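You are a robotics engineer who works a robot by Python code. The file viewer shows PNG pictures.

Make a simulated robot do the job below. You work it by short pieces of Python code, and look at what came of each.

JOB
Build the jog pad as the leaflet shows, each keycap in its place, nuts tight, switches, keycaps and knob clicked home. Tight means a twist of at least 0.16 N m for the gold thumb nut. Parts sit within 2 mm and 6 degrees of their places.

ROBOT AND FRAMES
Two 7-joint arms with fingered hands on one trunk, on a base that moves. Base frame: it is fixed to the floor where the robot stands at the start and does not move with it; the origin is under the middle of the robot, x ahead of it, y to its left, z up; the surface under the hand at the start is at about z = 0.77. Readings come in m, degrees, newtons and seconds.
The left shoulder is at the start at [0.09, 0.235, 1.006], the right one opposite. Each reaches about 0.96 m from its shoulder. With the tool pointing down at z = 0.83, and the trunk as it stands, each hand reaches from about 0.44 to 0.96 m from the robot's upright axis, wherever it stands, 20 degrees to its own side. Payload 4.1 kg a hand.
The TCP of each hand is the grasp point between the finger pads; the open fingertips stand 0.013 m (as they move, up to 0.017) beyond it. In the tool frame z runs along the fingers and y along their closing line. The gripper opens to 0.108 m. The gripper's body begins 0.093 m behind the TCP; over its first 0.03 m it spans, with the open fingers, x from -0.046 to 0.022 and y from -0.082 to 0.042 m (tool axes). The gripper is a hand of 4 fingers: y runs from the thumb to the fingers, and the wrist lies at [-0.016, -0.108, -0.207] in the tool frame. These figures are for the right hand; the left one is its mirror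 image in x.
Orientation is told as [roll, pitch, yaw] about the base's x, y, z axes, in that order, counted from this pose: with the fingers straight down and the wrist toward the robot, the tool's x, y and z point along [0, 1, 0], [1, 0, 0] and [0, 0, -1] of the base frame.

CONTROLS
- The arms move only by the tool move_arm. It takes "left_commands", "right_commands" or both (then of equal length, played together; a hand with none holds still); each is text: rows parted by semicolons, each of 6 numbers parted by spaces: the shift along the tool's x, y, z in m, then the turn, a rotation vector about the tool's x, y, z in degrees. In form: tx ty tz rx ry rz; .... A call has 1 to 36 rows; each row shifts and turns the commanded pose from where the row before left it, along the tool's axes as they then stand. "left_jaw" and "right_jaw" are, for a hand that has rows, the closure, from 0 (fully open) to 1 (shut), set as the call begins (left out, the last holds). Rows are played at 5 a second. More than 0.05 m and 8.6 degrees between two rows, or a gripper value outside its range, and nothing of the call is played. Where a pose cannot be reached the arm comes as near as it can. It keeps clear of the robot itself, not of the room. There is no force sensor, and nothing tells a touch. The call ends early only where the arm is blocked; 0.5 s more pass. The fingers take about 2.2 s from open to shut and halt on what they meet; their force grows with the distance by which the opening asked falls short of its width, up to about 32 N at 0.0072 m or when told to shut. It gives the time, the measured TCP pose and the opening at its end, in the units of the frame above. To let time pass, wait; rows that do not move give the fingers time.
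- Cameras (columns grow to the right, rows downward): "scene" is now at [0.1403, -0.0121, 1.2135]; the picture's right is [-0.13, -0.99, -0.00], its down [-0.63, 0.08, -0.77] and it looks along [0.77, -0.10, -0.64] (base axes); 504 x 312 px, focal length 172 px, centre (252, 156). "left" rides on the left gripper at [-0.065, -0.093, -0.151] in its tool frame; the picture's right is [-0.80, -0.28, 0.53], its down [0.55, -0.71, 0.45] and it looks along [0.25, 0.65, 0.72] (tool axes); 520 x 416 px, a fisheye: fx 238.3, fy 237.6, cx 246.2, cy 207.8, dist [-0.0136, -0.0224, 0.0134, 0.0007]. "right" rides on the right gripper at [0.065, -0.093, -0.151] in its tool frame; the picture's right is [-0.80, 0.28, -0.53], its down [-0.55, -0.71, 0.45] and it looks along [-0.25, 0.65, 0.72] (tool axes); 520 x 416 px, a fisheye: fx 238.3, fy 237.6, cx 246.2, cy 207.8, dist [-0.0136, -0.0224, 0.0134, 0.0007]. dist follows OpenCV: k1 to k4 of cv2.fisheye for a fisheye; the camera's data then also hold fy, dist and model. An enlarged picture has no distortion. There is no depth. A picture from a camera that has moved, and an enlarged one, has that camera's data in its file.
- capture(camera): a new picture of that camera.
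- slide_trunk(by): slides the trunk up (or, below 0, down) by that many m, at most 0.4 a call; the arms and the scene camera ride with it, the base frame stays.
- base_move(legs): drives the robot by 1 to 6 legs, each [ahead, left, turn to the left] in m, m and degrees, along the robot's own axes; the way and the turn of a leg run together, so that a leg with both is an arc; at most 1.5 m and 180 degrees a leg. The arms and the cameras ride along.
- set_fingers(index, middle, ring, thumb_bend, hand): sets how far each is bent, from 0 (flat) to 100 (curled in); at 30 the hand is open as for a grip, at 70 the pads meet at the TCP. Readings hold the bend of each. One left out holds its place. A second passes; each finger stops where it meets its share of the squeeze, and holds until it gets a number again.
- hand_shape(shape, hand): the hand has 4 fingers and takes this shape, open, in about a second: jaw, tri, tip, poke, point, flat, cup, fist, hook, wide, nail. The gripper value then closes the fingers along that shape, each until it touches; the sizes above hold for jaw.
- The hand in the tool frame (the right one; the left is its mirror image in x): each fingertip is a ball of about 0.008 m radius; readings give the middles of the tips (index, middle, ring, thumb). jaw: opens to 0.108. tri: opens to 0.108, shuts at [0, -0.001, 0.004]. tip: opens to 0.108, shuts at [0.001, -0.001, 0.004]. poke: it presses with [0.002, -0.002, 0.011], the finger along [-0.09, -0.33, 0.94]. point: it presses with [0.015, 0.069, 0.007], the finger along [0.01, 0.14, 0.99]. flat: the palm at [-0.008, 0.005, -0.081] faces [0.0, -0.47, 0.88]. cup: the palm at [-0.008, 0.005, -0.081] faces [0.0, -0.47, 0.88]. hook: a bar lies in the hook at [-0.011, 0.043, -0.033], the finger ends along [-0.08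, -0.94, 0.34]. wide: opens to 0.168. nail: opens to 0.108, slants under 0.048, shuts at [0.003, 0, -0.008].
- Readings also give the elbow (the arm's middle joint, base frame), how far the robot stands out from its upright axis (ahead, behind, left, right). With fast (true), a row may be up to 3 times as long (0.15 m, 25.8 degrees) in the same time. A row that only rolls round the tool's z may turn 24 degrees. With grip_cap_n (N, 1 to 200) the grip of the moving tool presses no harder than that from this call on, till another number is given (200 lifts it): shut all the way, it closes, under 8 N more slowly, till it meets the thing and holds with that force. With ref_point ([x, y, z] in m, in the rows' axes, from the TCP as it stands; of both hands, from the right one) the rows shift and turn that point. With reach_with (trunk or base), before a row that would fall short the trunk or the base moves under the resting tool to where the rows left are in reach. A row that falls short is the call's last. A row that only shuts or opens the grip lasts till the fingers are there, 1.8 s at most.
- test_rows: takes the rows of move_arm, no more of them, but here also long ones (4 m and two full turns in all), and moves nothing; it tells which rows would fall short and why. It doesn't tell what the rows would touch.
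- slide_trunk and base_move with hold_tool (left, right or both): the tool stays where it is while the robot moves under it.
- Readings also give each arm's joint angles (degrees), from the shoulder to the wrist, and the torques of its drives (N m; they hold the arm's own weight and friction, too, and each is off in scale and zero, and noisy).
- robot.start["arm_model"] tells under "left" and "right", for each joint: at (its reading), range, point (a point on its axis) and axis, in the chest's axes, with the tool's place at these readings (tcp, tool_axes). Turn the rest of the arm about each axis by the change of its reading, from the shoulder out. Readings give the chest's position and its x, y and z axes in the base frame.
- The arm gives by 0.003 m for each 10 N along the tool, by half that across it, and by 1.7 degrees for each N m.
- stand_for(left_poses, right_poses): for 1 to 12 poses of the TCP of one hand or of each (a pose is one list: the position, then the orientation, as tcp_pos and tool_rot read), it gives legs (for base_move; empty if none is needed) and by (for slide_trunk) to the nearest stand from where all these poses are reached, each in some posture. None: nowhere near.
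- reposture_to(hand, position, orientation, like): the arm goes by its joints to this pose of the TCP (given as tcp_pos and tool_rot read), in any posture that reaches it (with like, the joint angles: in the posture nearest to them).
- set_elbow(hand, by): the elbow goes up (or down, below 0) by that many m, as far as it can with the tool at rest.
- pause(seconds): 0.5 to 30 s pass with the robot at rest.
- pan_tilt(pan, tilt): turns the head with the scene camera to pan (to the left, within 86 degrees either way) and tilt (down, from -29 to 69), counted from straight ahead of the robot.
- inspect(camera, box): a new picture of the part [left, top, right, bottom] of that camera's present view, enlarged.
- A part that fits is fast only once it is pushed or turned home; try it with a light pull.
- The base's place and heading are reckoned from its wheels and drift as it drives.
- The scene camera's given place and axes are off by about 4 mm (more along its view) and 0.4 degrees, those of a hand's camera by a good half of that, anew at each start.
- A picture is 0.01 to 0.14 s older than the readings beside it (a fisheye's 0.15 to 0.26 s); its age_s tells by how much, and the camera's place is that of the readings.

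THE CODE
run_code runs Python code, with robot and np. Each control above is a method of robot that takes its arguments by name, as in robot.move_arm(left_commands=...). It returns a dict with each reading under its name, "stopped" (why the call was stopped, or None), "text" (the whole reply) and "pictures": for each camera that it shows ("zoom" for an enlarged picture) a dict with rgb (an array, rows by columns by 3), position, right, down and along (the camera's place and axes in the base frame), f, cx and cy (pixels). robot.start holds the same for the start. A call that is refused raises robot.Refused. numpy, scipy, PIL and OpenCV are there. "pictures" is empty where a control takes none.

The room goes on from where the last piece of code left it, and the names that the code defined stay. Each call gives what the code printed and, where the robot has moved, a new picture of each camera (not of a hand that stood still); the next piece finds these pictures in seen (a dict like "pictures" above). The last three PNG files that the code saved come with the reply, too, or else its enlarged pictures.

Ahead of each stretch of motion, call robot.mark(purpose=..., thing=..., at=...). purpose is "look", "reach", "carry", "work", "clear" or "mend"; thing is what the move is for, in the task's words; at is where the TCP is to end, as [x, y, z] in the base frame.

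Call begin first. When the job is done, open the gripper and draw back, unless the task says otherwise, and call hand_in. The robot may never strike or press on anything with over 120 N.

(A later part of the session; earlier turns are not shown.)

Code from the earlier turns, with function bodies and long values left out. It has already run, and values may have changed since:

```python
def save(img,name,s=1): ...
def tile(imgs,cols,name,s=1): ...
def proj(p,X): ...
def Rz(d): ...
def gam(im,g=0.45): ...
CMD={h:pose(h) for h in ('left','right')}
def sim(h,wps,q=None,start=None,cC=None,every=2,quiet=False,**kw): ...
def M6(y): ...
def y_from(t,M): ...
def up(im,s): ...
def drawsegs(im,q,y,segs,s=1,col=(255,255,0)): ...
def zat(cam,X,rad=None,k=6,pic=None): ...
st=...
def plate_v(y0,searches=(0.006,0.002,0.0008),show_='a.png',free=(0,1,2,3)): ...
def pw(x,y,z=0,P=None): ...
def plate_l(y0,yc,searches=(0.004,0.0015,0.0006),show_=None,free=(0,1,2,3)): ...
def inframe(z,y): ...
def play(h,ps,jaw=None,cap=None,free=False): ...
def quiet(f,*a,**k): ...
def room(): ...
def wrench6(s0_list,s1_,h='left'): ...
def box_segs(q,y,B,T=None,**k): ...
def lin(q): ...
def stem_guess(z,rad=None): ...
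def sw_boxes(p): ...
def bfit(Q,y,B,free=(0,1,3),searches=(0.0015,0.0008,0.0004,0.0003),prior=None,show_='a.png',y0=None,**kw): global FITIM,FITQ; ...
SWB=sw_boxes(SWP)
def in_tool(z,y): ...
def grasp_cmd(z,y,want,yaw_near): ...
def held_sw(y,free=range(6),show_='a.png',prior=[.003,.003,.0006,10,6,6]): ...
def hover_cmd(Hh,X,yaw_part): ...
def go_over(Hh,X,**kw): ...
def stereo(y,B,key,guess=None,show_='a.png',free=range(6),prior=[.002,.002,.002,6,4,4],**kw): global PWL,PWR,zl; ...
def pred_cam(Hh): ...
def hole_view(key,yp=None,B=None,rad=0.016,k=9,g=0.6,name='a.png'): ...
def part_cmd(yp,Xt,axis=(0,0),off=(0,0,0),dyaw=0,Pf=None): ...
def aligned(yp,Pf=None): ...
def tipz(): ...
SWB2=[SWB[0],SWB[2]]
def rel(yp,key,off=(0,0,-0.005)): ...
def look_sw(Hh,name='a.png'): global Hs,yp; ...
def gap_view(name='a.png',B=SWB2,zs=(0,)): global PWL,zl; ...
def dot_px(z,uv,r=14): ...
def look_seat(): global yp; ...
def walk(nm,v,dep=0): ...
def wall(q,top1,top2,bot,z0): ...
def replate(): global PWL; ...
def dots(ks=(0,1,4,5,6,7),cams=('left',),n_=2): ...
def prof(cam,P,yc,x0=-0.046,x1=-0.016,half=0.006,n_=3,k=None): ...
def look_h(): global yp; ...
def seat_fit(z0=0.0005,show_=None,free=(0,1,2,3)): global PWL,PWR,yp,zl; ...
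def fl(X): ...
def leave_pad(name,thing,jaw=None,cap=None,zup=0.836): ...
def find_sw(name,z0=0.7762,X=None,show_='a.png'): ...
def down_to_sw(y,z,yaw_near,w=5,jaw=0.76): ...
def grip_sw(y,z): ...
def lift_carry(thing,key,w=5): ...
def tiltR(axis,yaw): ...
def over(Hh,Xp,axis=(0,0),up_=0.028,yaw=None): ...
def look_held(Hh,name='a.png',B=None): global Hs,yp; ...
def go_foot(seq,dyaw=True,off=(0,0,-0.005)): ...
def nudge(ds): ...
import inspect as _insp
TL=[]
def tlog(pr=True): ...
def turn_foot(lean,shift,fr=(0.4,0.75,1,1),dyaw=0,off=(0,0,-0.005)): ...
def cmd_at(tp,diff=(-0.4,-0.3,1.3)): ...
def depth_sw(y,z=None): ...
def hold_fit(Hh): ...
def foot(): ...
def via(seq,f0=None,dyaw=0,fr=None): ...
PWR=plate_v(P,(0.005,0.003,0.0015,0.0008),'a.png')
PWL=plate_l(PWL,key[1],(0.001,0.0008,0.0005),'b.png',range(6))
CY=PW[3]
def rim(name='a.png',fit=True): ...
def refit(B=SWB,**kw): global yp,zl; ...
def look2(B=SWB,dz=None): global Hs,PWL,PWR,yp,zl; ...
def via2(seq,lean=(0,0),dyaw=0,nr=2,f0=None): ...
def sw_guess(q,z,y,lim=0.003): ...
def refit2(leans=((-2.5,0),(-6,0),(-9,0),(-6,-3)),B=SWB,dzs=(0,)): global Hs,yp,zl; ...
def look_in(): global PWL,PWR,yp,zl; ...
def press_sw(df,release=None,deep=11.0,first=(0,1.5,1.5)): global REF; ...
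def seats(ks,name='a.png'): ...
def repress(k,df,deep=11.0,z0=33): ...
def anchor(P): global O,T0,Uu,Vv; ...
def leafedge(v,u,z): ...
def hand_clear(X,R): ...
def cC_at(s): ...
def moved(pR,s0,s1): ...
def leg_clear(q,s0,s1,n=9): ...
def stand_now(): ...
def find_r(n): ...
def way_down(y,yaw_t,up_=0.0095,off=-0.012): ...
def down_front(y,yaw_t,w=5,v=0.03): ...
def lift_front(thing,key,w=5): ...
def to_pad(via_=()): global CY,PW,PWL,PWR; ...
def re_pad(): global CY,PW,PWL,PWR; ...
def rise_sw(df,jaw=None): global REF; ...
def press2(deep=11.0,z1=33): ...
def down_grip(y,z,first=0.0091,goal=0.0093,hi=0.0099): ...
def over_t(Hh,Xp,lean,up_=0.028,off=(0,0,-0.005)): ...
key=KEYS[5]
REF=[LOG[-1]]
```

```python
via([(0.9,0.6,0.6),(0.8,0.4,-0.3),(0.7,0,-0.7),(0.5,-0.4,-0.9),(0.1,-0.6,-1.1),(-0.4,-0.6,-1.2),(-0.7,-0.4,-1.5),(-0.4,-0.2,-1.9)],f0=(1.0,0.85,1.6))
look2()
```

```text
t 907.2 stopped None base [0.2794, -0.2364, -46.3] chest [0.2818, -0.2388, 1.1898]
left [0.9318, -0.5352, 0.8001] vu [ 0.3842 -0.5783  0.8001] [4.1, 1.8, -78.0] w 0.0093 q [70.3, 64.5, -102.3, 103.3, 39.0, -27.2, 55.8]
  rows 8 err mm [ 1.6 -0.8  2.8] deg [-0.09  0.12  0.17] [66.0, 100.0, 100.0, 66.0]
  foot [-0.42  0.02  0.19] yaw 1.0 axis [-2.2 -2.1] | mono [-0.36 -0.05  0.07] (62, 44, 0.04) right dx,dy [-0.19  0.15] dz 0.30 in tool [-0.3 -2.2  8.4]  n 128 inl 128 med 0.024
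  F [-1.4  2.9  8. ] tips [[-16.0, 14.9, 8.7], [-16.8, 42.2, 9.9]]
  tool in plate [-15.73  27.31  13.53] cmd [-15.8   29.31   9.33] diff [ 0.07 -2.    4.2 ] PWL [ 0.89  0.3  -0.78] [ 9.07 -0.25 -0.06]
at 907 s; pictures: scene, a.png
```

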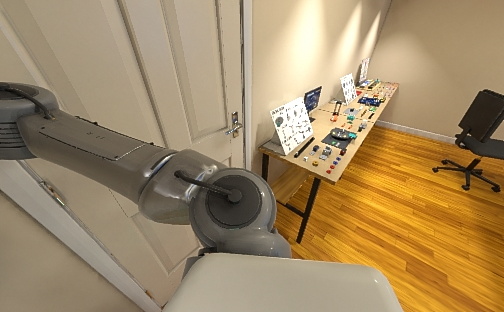

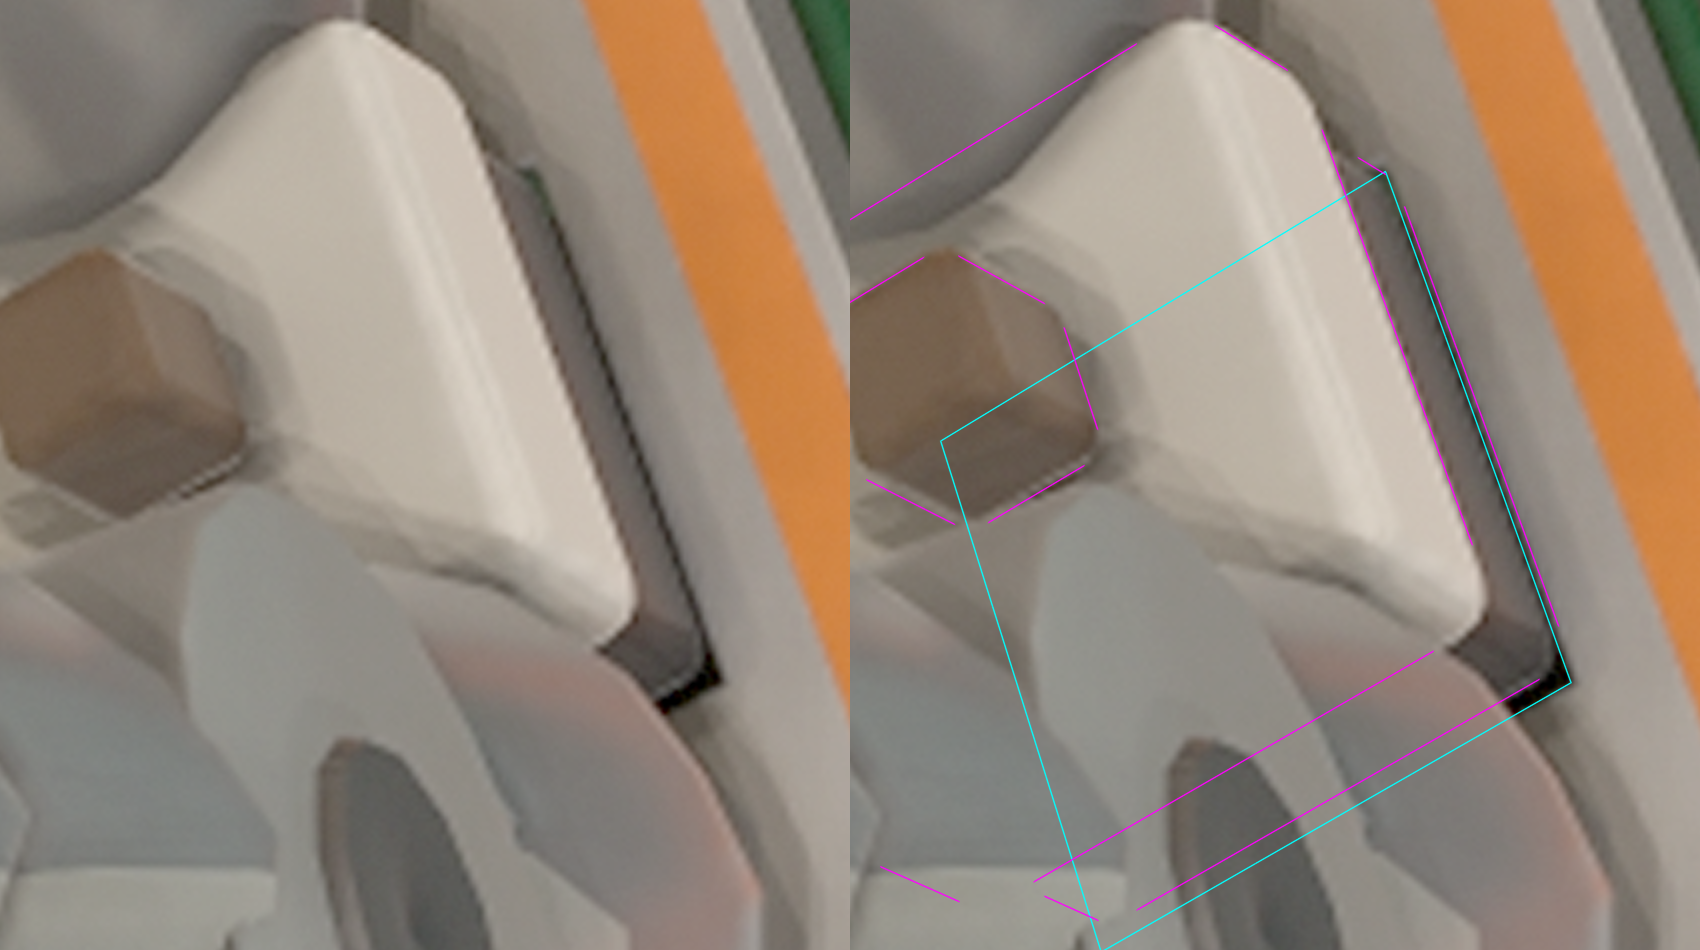

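```python
p0,R0=CMD['left'];sim('left',[(p0,tiltR((-5,0),CY)@R0)],w=2,quiet=True)
turn_foot((-4.5,0),(0.0,0.2,1.2),fr=(0.35,0.7,1,1))
look2();print(room())
```

```text
rows 5 worst (0.055, 'back', 0, 0) end [  69   64 -101  105   32  -33   59] 
t 908.1 stopped None base [0.2794, -0.2364, -46.3] chest [0.282, -0.2393, 1.1897]
left [0.9305, -0.5352, 0.8008] vu [ 0.3829 -0.5781  0.8008] [8.8, 1.5, -77.9] w 0.0104 q [68.5, 64.2, -100.5, 105.1, 32.2, -32.6, 58.5]
  rows 4 err mm [ 1.4 -0.8  2.3] deg [-0.14 -0.11  0.13] [66.0, 100.0, 100.0, 66.0]
  foot [-0.67  0.35  0.69] yaw 1.9 axis [-5.8 -3. ] | mono [-0.68  0.36  0.71] (64, 35, 0.114) right dx,dy [-0.06 -0.02] dz -0.04 in tool [-0.4 -1.8  8.2]  n 126 inl 126 med 0.024
  F [0.4 0.6 3.6] tips [[-16.5, 15.2, 9.5], [-17.6, 42.7, 11.2]]
  tool in plate [-16.74  28.    13.77] cmd [-16.85  29.51  10.46] diff [ 0.1  -1.51  3.3 ] PWL [ 1.37 -0.67 -0.32] [ 8.99 -1.12 -0.06]
(0.055, 'back')
at 908 s; pictures: scene, left, a.png
```

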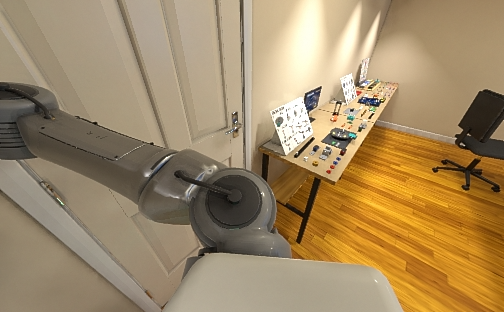

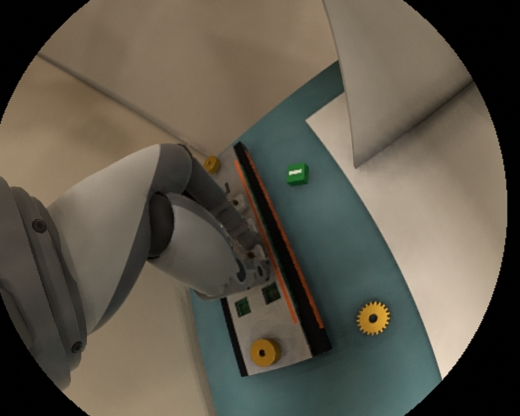

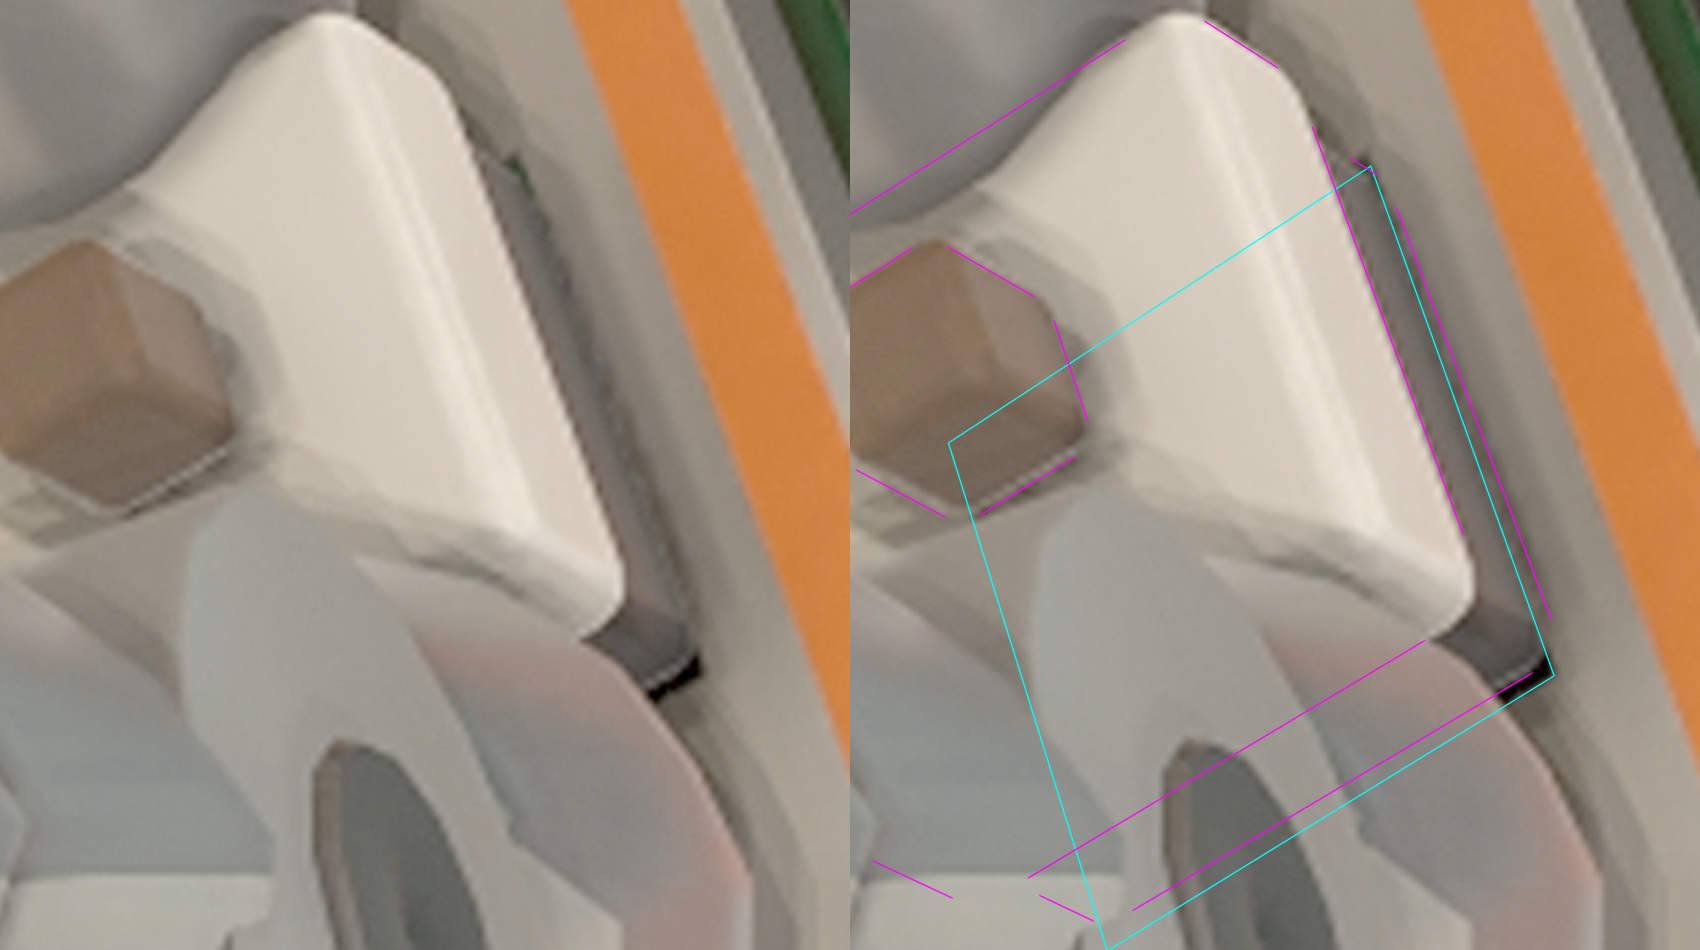

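```python
nudge([(0.2,0,1.6),(0.6,0,2.6),(1.1,0,2.4),(1.2,0,1.3),(1.2,-0.1,0.4),(1.0,-0.2,-0.2)])
look2()
```

```text
t 909.5 stopped None base [0.2794, -0.2364, -46.3] chest [0.282, -0.239, 1.1898]
left [0.9327, -0.5354, 0.801] vu [ 0.3851 -0.5786  0.801 ] [8.8, 1.5, -77.9] w 0.0105 q [68.5, 64.2, -100.5, 104.9, 32.4, -32.5, 58.3]
  rows 6 err mm [ 2.5 -1.   2.7] deg [-0.14 -0.11  0.13] [66.0, 100.0, 100.0, 66.0]
  foot [0.89 1.36 1.23] yaw 2.4 axis [-9.4 -5.5] | mono [0.81 1.43 1.36] (54, 38, 0.03) right dx,dy [-0.08 -0.17] dz -0.33 in tool [-0.3 -2.   8.1]  n 130 inl 130 med 0.023
  F [-0.8  1.4  5. ] tips [[-15.4, 15.8, 9.7], [-16.5, 43.2, 11.5]]
  tool in plate [-15.75  28.55  14.06] cmd [-15.84  29.3   10.28] diff [ 0.09 -0.75  3.78] PWL [ 0.63  1.02 -1.54] [ 8.95 -0.25 -0.18]
at 909 s; pictures: scene, a.png
```

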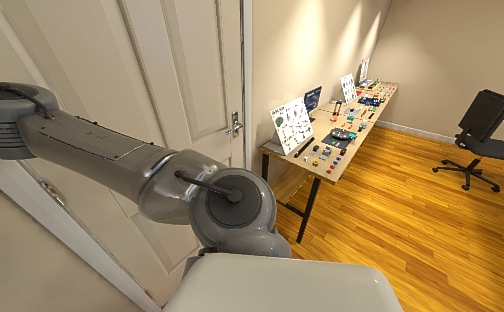

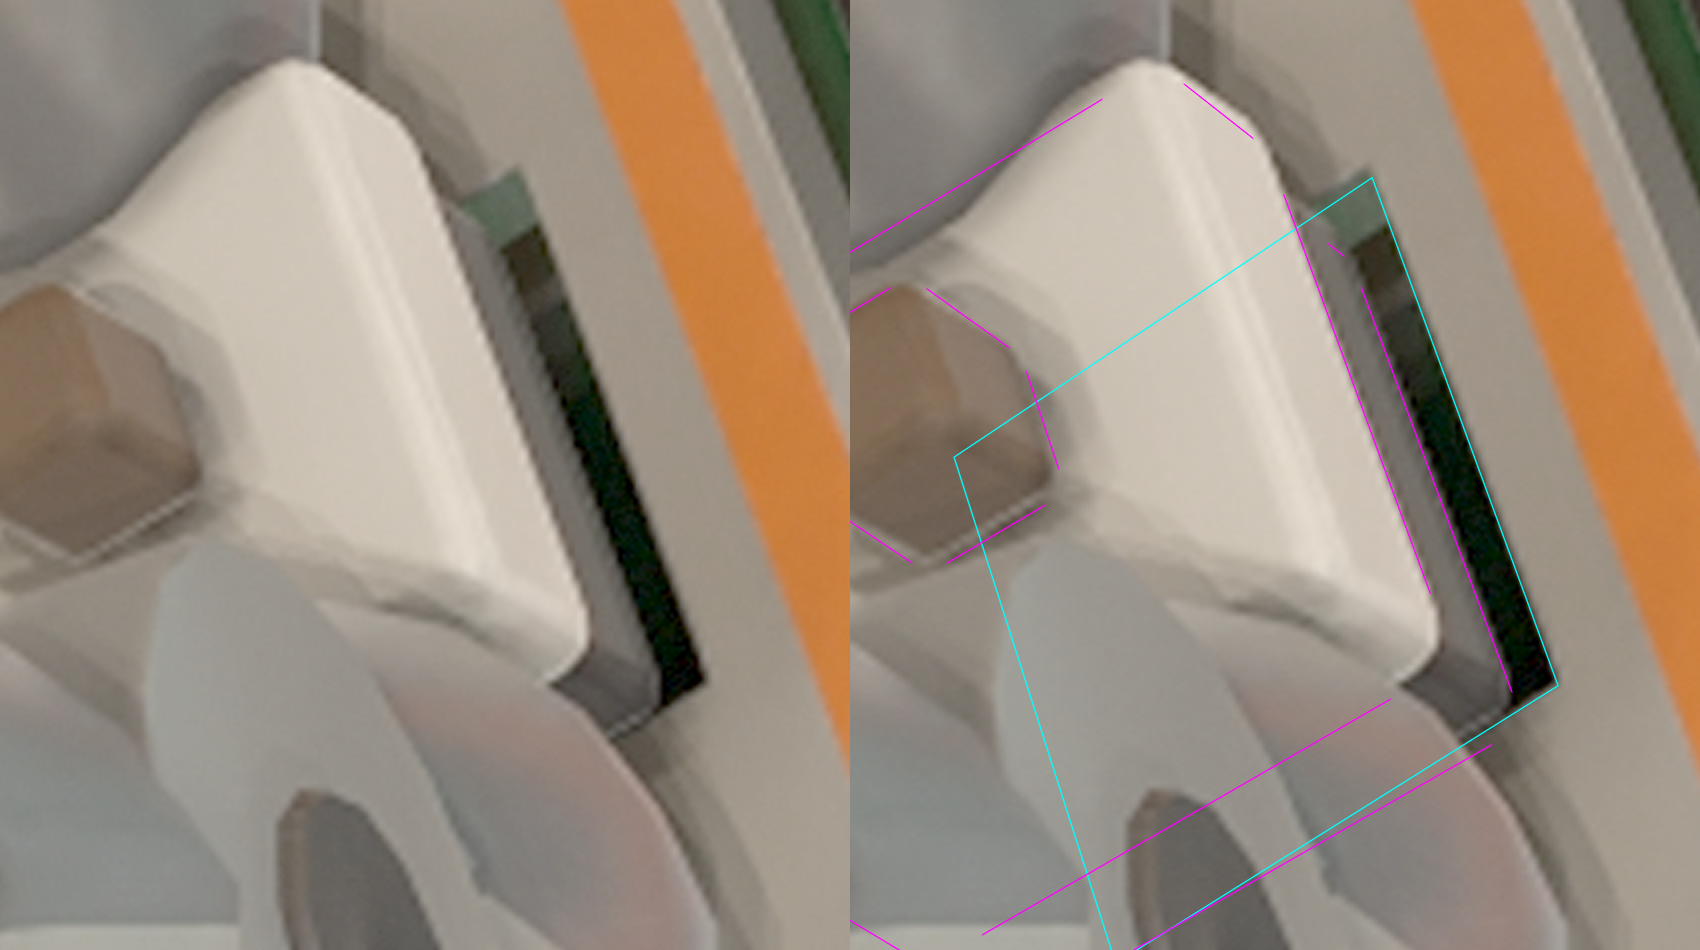

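```python
nudge([(0,-0.5,0.9),(0,-1.1,1.0),(0,-1.6,0.8),(-0.3,-1.7,0.4),(-0.8,-1.4,0.2),(-1.3,-1.1,0)])
look2()
```

```text
t 911.1 stopped None base [0.2794, -0.2364, -46.3] chest [0.2821, -0.2388, 1.1898]
left [0.931, -0.5359, 0.8003] vu [ 0.3833 -0.5789  0.8003] [8.9, 1.5, -77.8] w 0.0105 q [68.4, 64.0, -100.4, 104.9, 32.3, -32.8, 58.4]
  rows 6 err mm [ 2.  -0.2  2. ] deg [-0.11 -0.2   0.22] [66.0, 100.0, 100.0, 66.0]
  foot [ 1.98 -3.38 -4.08] yaw 2.1 axis [-3.2 -4.3] | mono [ 2.37 -3.74 -4.73] (62, 48, 0.024) right dx,dy [-0.61  0.82] dz 1.62 in tool [ 1.3  1.4 13.4]  n 126 inl 124 med 0.027
  F [-2.8  0.8  4.9] tips [[-16.1, 14.9, 9.5], [-17.4, 41.7, 11.4]]
  tool in plate [-16.59  27.08  13.96] cmd [-17.15  28.21  10.28] diff [ 0.56 -1.14  3.68] PWL [ 0.81  1.03 -1.19] [ 9.03 -0.35 -0.16]
at 911 s; pictures: scene, a.png
```

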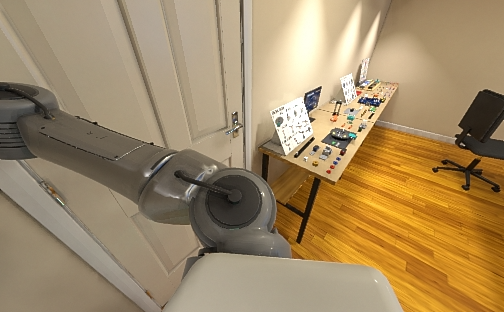

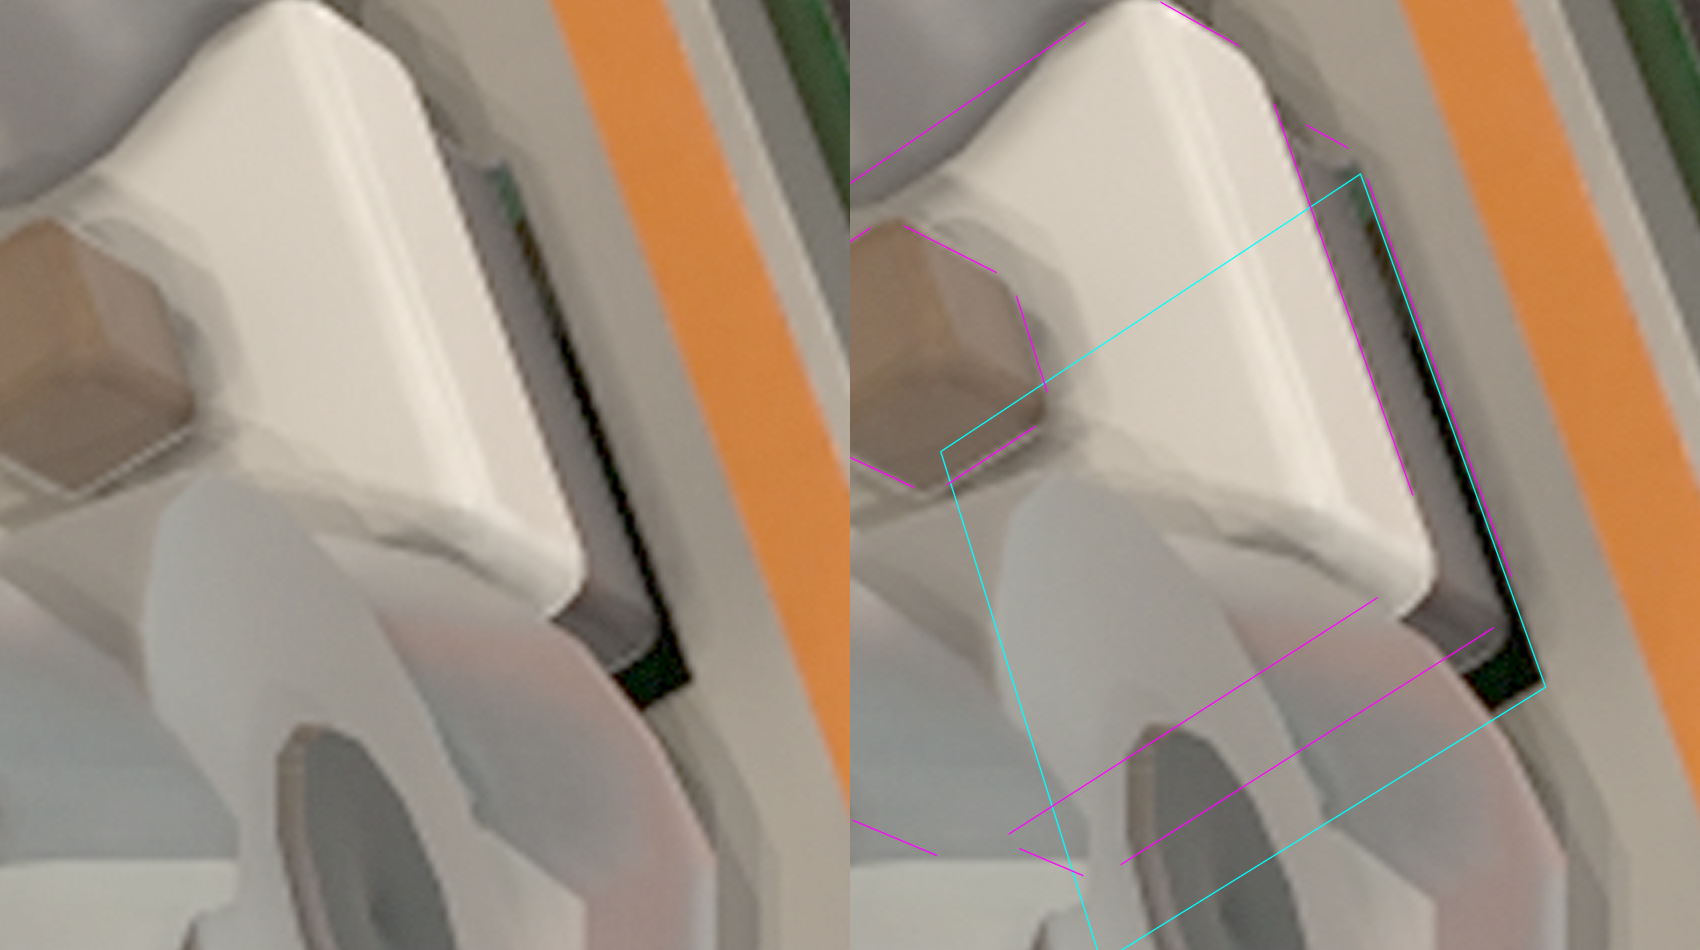

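```python
ims=[]
z=zat('left',pw(*key,0.004,PWL),k=6); ims.append(up(gam(z['rgb'],0.6),2))
z=zat('right',pw(*key,0.004,PWR),k=9); ims.append(up(gam(z['rgb'],0.7),2))
tile(ims,2,'a.png',0.9)
print(st['text'] if 'text' in st else st)
```

```text
clock: 911.1
left_tcp_pos: [0.931, -0.5359, 0.8003]
left_tool_rot: [8.9, 1.5, -77.8]
left_width: 0.0105
left_shape: tip
left_bend: [66.0, 100.0, 100.0, 66.0]
left_fingertips: [[-0.0008, 0.0123, 0.004], [0.0098, -0.0031, -0.061], [0.0274, -0.0046, -0.0696], [-0.0004, -0.0146, 0.003]]
left_joint angles: [68.4, 64.0, -100.4, 104.9, 32.3, -32.8, 58.4]
left_joint torques: [18.66, 5.49, 6.08, 2.66, -0.26, 0.83, 0.24]
left_elbow: [0.8925, -0.1346, 1.1724]
right_tcp_pos: [0.7075, -0.6275, 1.1164]
right_tool_rot: [1.1, 18.6, -29.3]
right_width: 0.0709
right_shape: jaw
right_bend: [43.0, 44.0, 43.0, 44.0]
right_fingertips: [[0.0091, 0.0445, 0.0038], [-0.0097, 0.0432, 0.0041], [-0.0282, 0.0441, 0.0006], [-0.0043, -0.0436, 0.0029]]
right_joint angles: [97.5, 38.0, -68.7, 107.3, 87.0, -87.0, 73.8]
right_joint torques: [22.61, 7.6, 9.03, -3.01, -1.23, 0.16, 0.06]
right_elbow: [0.359, -0.783, 1.3041]
left joints allow a turn about the tool's z of: [20.0, -140.0]
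trunk travel left (down, up): [-0.7, 0.24]
robot x, y, heading: [0.2794, -0.2364, -46.3]
stands out: [0.72, 0.289, 0.599, 0.375]
chest position: [0.2821, -0.2388, 1.1898]
chest axes: [[0.6901, -0.7237, -0.0039], [0.7237, 0.6901, -0.0013], [0.0036, -0.002, 1.0]]
head pan, tilt: [-86.0, 35.1]
at 911 s; pictures: a.png
```

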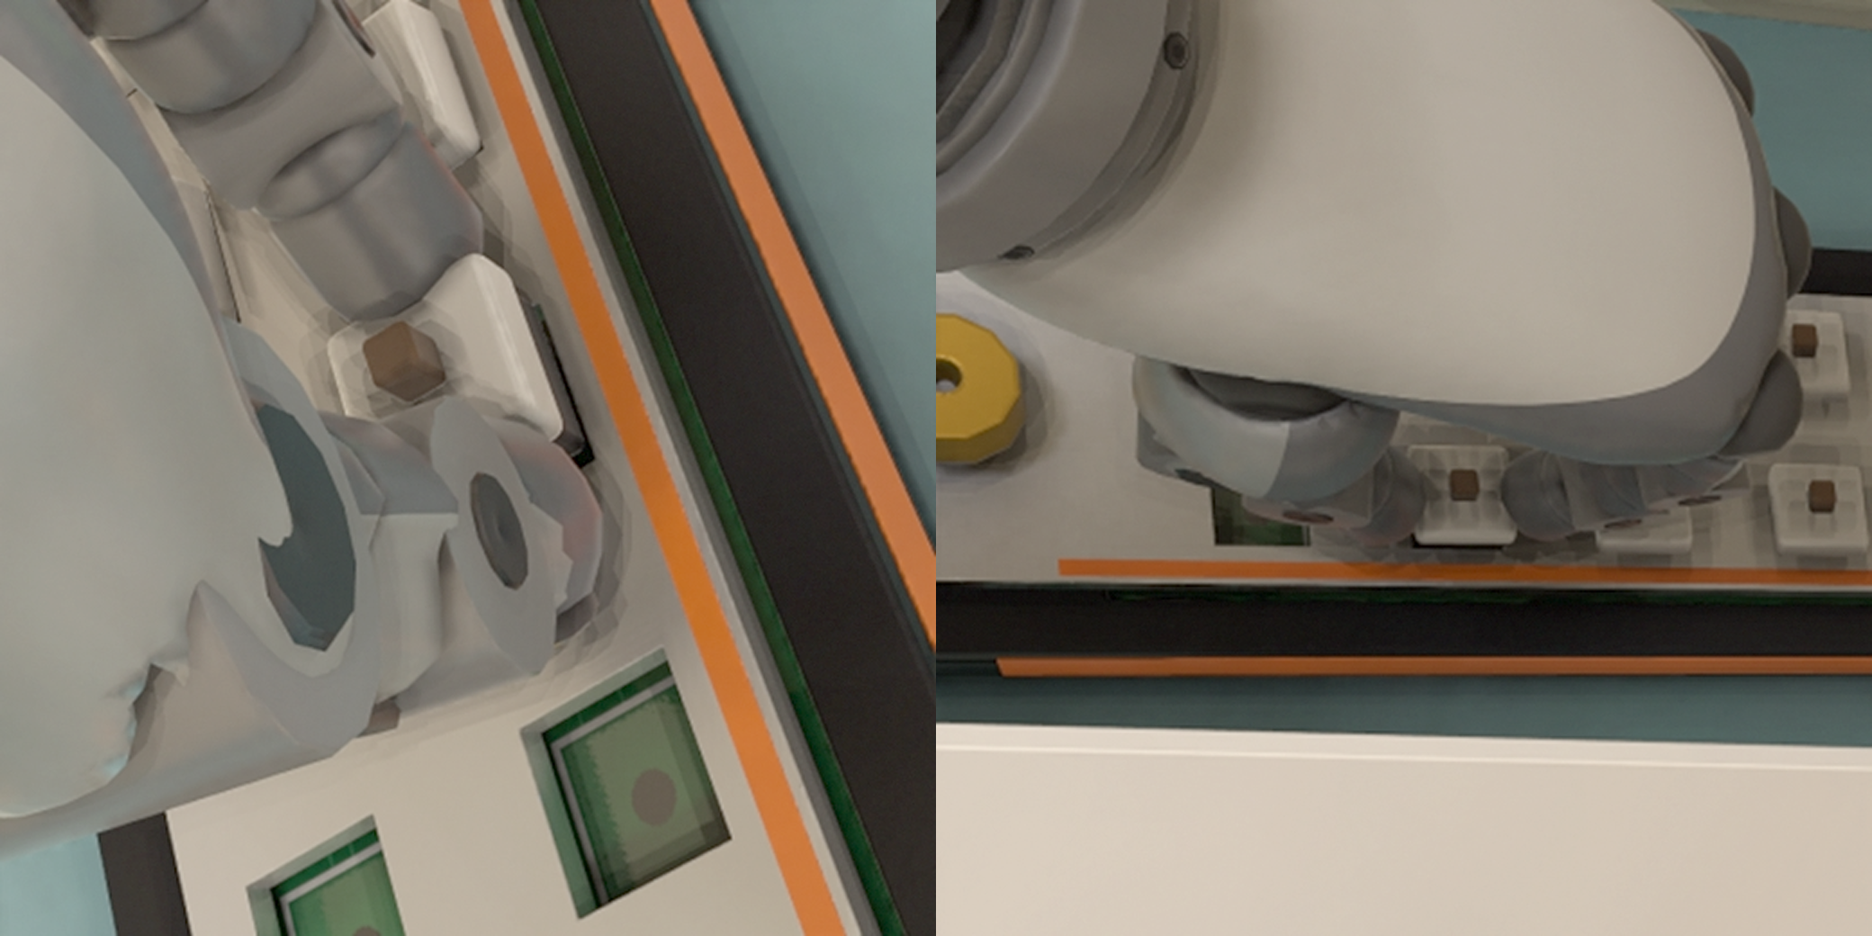

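```python
t=TL[-3]; 
yp=t['yp'].copy(); yp[:3]+=TL[-1]['tp']-t['tp']
refit2()
rim()
```

```text
[ 2.42 -3.79 -4.81] 2.0 [-3.2 -4.3] (59, 50, 0.021)
[ 2.41 -3.81 -4.8 ] 2.0 [-3.3 -4.2] (59, 49, 0.023)
[ 2.41 -3.81 -4.8 ] 2.0 [-3.3 -4.2] (59, 50, 0.023)
[ 2.41 -3.82 -4.8 ] 2.0 [-3.3 -4.2] (59, 48, 0.022)
in tool [ 1.6  1.9 14.1]
at 911 s; pictures: a.png
```

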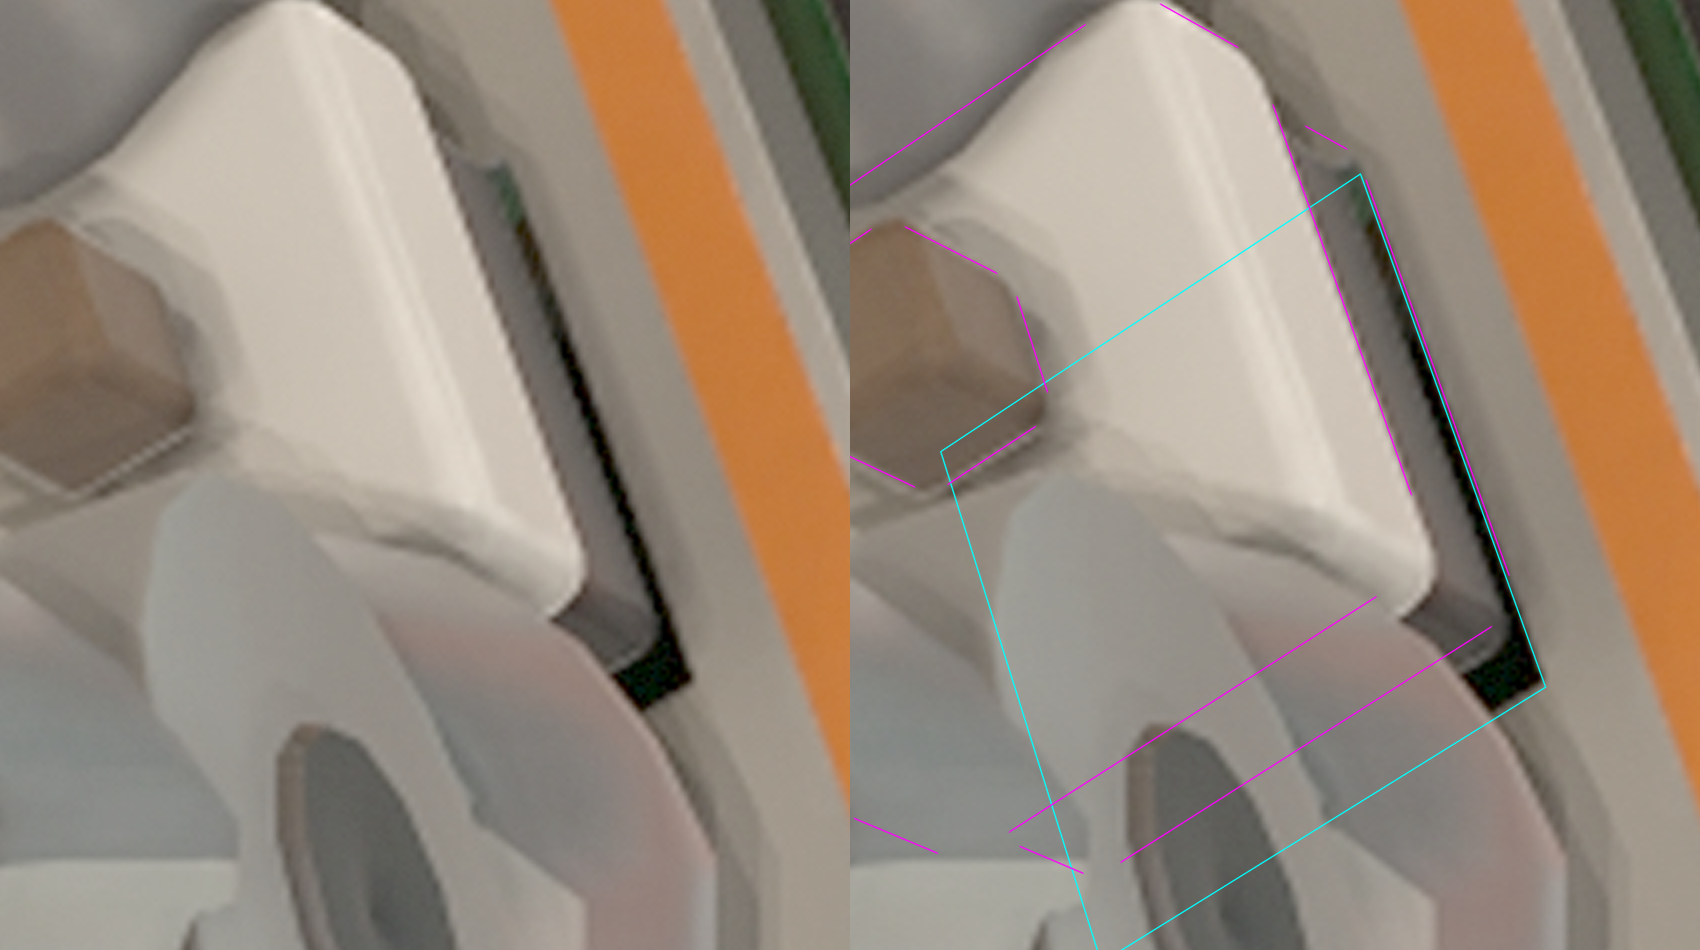

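```python
t=TL[-3]; y0=t['yp'].copy(); y0[:3]+=TL[-1]['tp']-t['tp']
zl=zat('left',pw(*key,0.007,PWL),k=9);q=inframe(zl,PWL)
zr=zat('right',pw(*key,0.007,PWR),k=12);qr=inframe(zr,PWR)
a=q['position']-y0[:3];print('view l',a/a[2]);b=qr['position']-y0[:3];print('view r',b/b[2])
f=lambda v:np.round((v[:3]+M6(v)@[0,0,-0.005]-[*key,0])*1000,2)
print(y0,f(y0))
res=[]
for ln in ((-3,0),(-6,0),(-9,0),(-6,-3),(-6,3)):
    y=y_from(y0[:3],tiltR(ln,0)@Rz(1.5))
    y=quiet(bfit,[q],y,SWB,free=range(6),prior=[.002,.002,.0005,5,8,8],searches=(0.001,0.0007,0.0005,0.0004,0.0003),show_=None)[0]
    print(f(y),np.round(y[3],1),np.round(np.degrees(M6(y)[:2,2]),1),FITQ);res.append((FITQ[1],y))
yp=max(res,key=lambda r:r[0])[1]
yr=quiet(bfit,[qr],yp,SWB2,free=(0,1),searches=(0.001,0.0006,0.0004),show_=None,hide={})[0];print('right',f(yr),FITQ)
a_=up(gam(zl['rgb'],0.5),2);drawsegs(a_,q,yp,box_segs(q,yp,SWB,hide={1:0}),2,(255,0,255))
b_=up(gam(zr['rgb'],0.6),2);drawsegs(b_,qr,yr,box_segs(qr,yr,SWB,hide={1:0}),2,(255,0,255))
h=0.0071;S=[((key[0]+a1*h,key[1]+b1*h,0),(key[0]+c*h,key[1]+d*h,0),1) for a1,b1,c,d in ((1,1,1,-1),(1,-1,-1,-1),(-1,-1,-1,1),(-1,1,1,1))]
drawsegs(a_,q,np.zeros(6),S,2,(0,255,255));drawsegs(b_,qr,np.zeros(6),S,2,(0,255,255))
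tile([a_,b_],2,'a.png',0.95)
```

```text
view l [-0.6019  0.5472  1.    ]
view r [-0.457   0.0364  1.    ]
[-0.016   0.0292  0.0059  1.9358 -5.9604  2.847 ] [-0.52 -0.57  0.89]
[ 2.37 -3.74 -4.73] 2.1 [-3.3 -4.3] (59, 49, 0.022)
[ 2.33 -3.62 -4.65] 2.3 [-3.2 -4.7] (59, 49, 0.027)
[ 2.37 -3.75 -4.72] 2.0 [-3.3 -4.2] (59, 49, 0.024)
[ 2.37 -3.85 -4.73] 1.8 [-3.3 -3.8] (60, 48, 0.024)
[ 2.37 -3.85 -4.73] 1.8 [-3.3 -3.8] (60, 48, 0.029)
right [ 1.65 -2.93 -4.73] (39, 15, 0.298)
at 911 s; pictures: a.png
```

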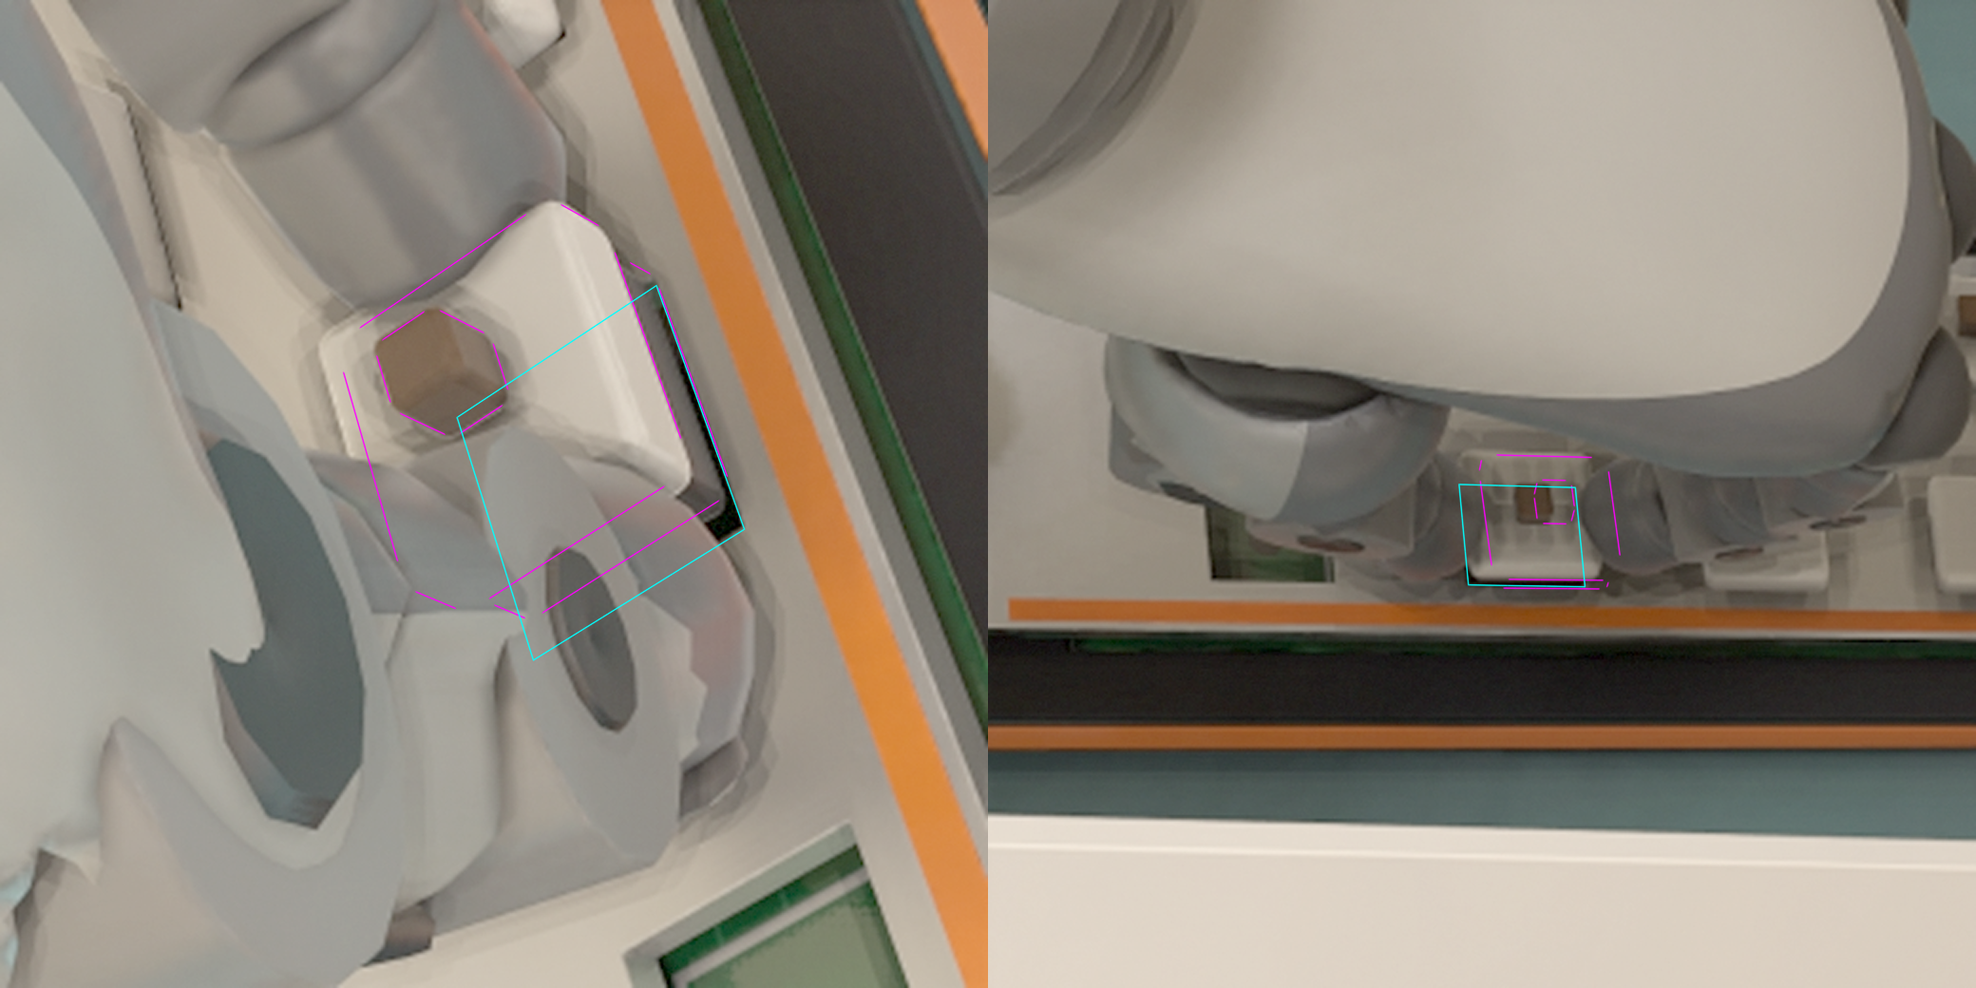

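```python
import cv2
def rect(z,P,xr,yr,s=50,zz=0.0,g=0.5,key_=None):
    k_=key if key_ is None else key_
    q=inframe(z,P);xs=np.arange(xr[1],xr[0],-1/s);ys_=np.arange(yr[1],yr[0],-1/s)
    X,Y=np.meshgrid(xs,ys_,indexing='ij');W=np.stack([k_[0]+X/1000,k_[1]+Y/1000,np.full_like(X,zz)],-1)-q['position']
    d=W@q['along'];u=q['cx']+q['f']*(W@q['right'])/d;v=q['cy']+q['f']*(W@q['down'])/d
    im=cv2.remap(gam(z['rgb'],g),(u-0.5).astype('f4'),(v-0.5).astype('f4'),cv2.INTER_CUBIC)
    im=np.ascontiguousarray(im)
    for x in range(int(np.ceil(xr[0])),int(xr[1])+1):
        for y in range(int(np.ceil(yr[0])),int(yr[1])+1):
            cv2.circle(im,(int((yr[1]-y)*s),int((xr[1]-x)*s)),2 if (x%5 or y%5) else 4,(0,255,255),-1)
    return im
def rimr(name='a.png'):
    z=zat('left',pw(key[0]-0.004,key[1],0.0,PWL),k=9);a=rect(z,PWL,(-9.5,0.5),(-11,11),70)
    z=zat('right',pw(key[0]-0.004,key[1],0.0,PWR),k=12);b=rect(z,PWR,(-9.5,0.5),(-11,11),70,g=0.6)
    save(np.vstack([a,b]),name)
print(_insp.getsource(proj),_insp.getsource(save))
def replate2():
    global PWL,PWR,zl
    P=PWL.copy();P[4:]=0;P=quiet(plate_l,P,key[1],(0.004,0.0015,0.001))[0];PWL,t1=quiet(plate_l,P,key[1],(0.001,0.0008,0.0005),None,range(6))
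    PWR,t2=quiet(plate_v,PWR.copy(),(0.003,0.0015,0.0008),None);zl=zat('left',pw(*key,0.007,PWL),k=9)
yp=y0.copy();TL[-1]['yp']=yp.copy()
robot.mark(purpose='carry',thing='switch',at=fl(CMD['left'][0]+Rz(CY)@[0,0.0014,0]))
p0,R0=CMD['left']
play('left',[(p0+Rz(CY)@np.array([0,dy,0])/1000,R0) for dy in (0.3,0.6,0.8,1.0,1.2,1.4)])
replate2();tlog();print('  F',np.round(wrench6(REF,st)[0][:3],1),'tips',tipz().tolist());rimr()
```

```text
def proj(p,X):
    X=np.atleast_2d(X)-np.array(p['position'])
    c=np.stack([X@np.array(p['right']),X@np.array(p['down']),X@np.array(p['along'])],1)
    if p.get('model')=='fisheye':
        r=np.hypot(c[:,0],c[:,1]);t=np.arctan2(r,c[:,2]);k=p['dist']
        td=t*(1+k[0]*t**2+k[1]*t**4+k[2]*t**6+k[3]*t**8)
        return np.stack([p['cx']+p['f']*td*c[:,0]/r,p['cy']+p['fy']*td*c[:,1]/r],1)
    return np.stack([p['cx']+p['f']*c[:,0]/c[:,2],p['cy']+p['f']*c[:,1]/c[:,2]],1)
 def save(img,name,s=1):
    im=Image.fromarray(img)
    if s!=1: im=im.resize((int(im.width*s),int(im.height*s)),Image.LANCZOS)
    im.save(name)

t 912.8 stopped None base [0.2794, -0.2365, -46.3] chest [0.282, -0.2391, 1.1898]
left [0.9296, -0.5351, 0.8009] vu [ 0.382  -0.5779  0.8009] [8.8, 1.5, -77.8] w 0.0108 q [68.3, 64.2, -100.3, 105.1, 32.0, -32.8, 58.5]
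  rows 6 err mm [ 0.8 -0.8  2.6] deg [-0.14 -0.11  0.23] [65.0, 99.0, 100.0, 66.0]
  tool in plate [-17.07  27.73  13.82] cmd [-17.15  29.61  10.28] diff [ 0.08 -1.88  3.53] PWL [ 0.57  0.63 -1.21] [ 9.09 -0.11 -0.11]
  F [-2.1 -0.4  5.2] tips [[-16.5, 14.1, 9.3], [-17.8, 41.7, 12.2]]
at 913 s; pictures: scene, a.png
```

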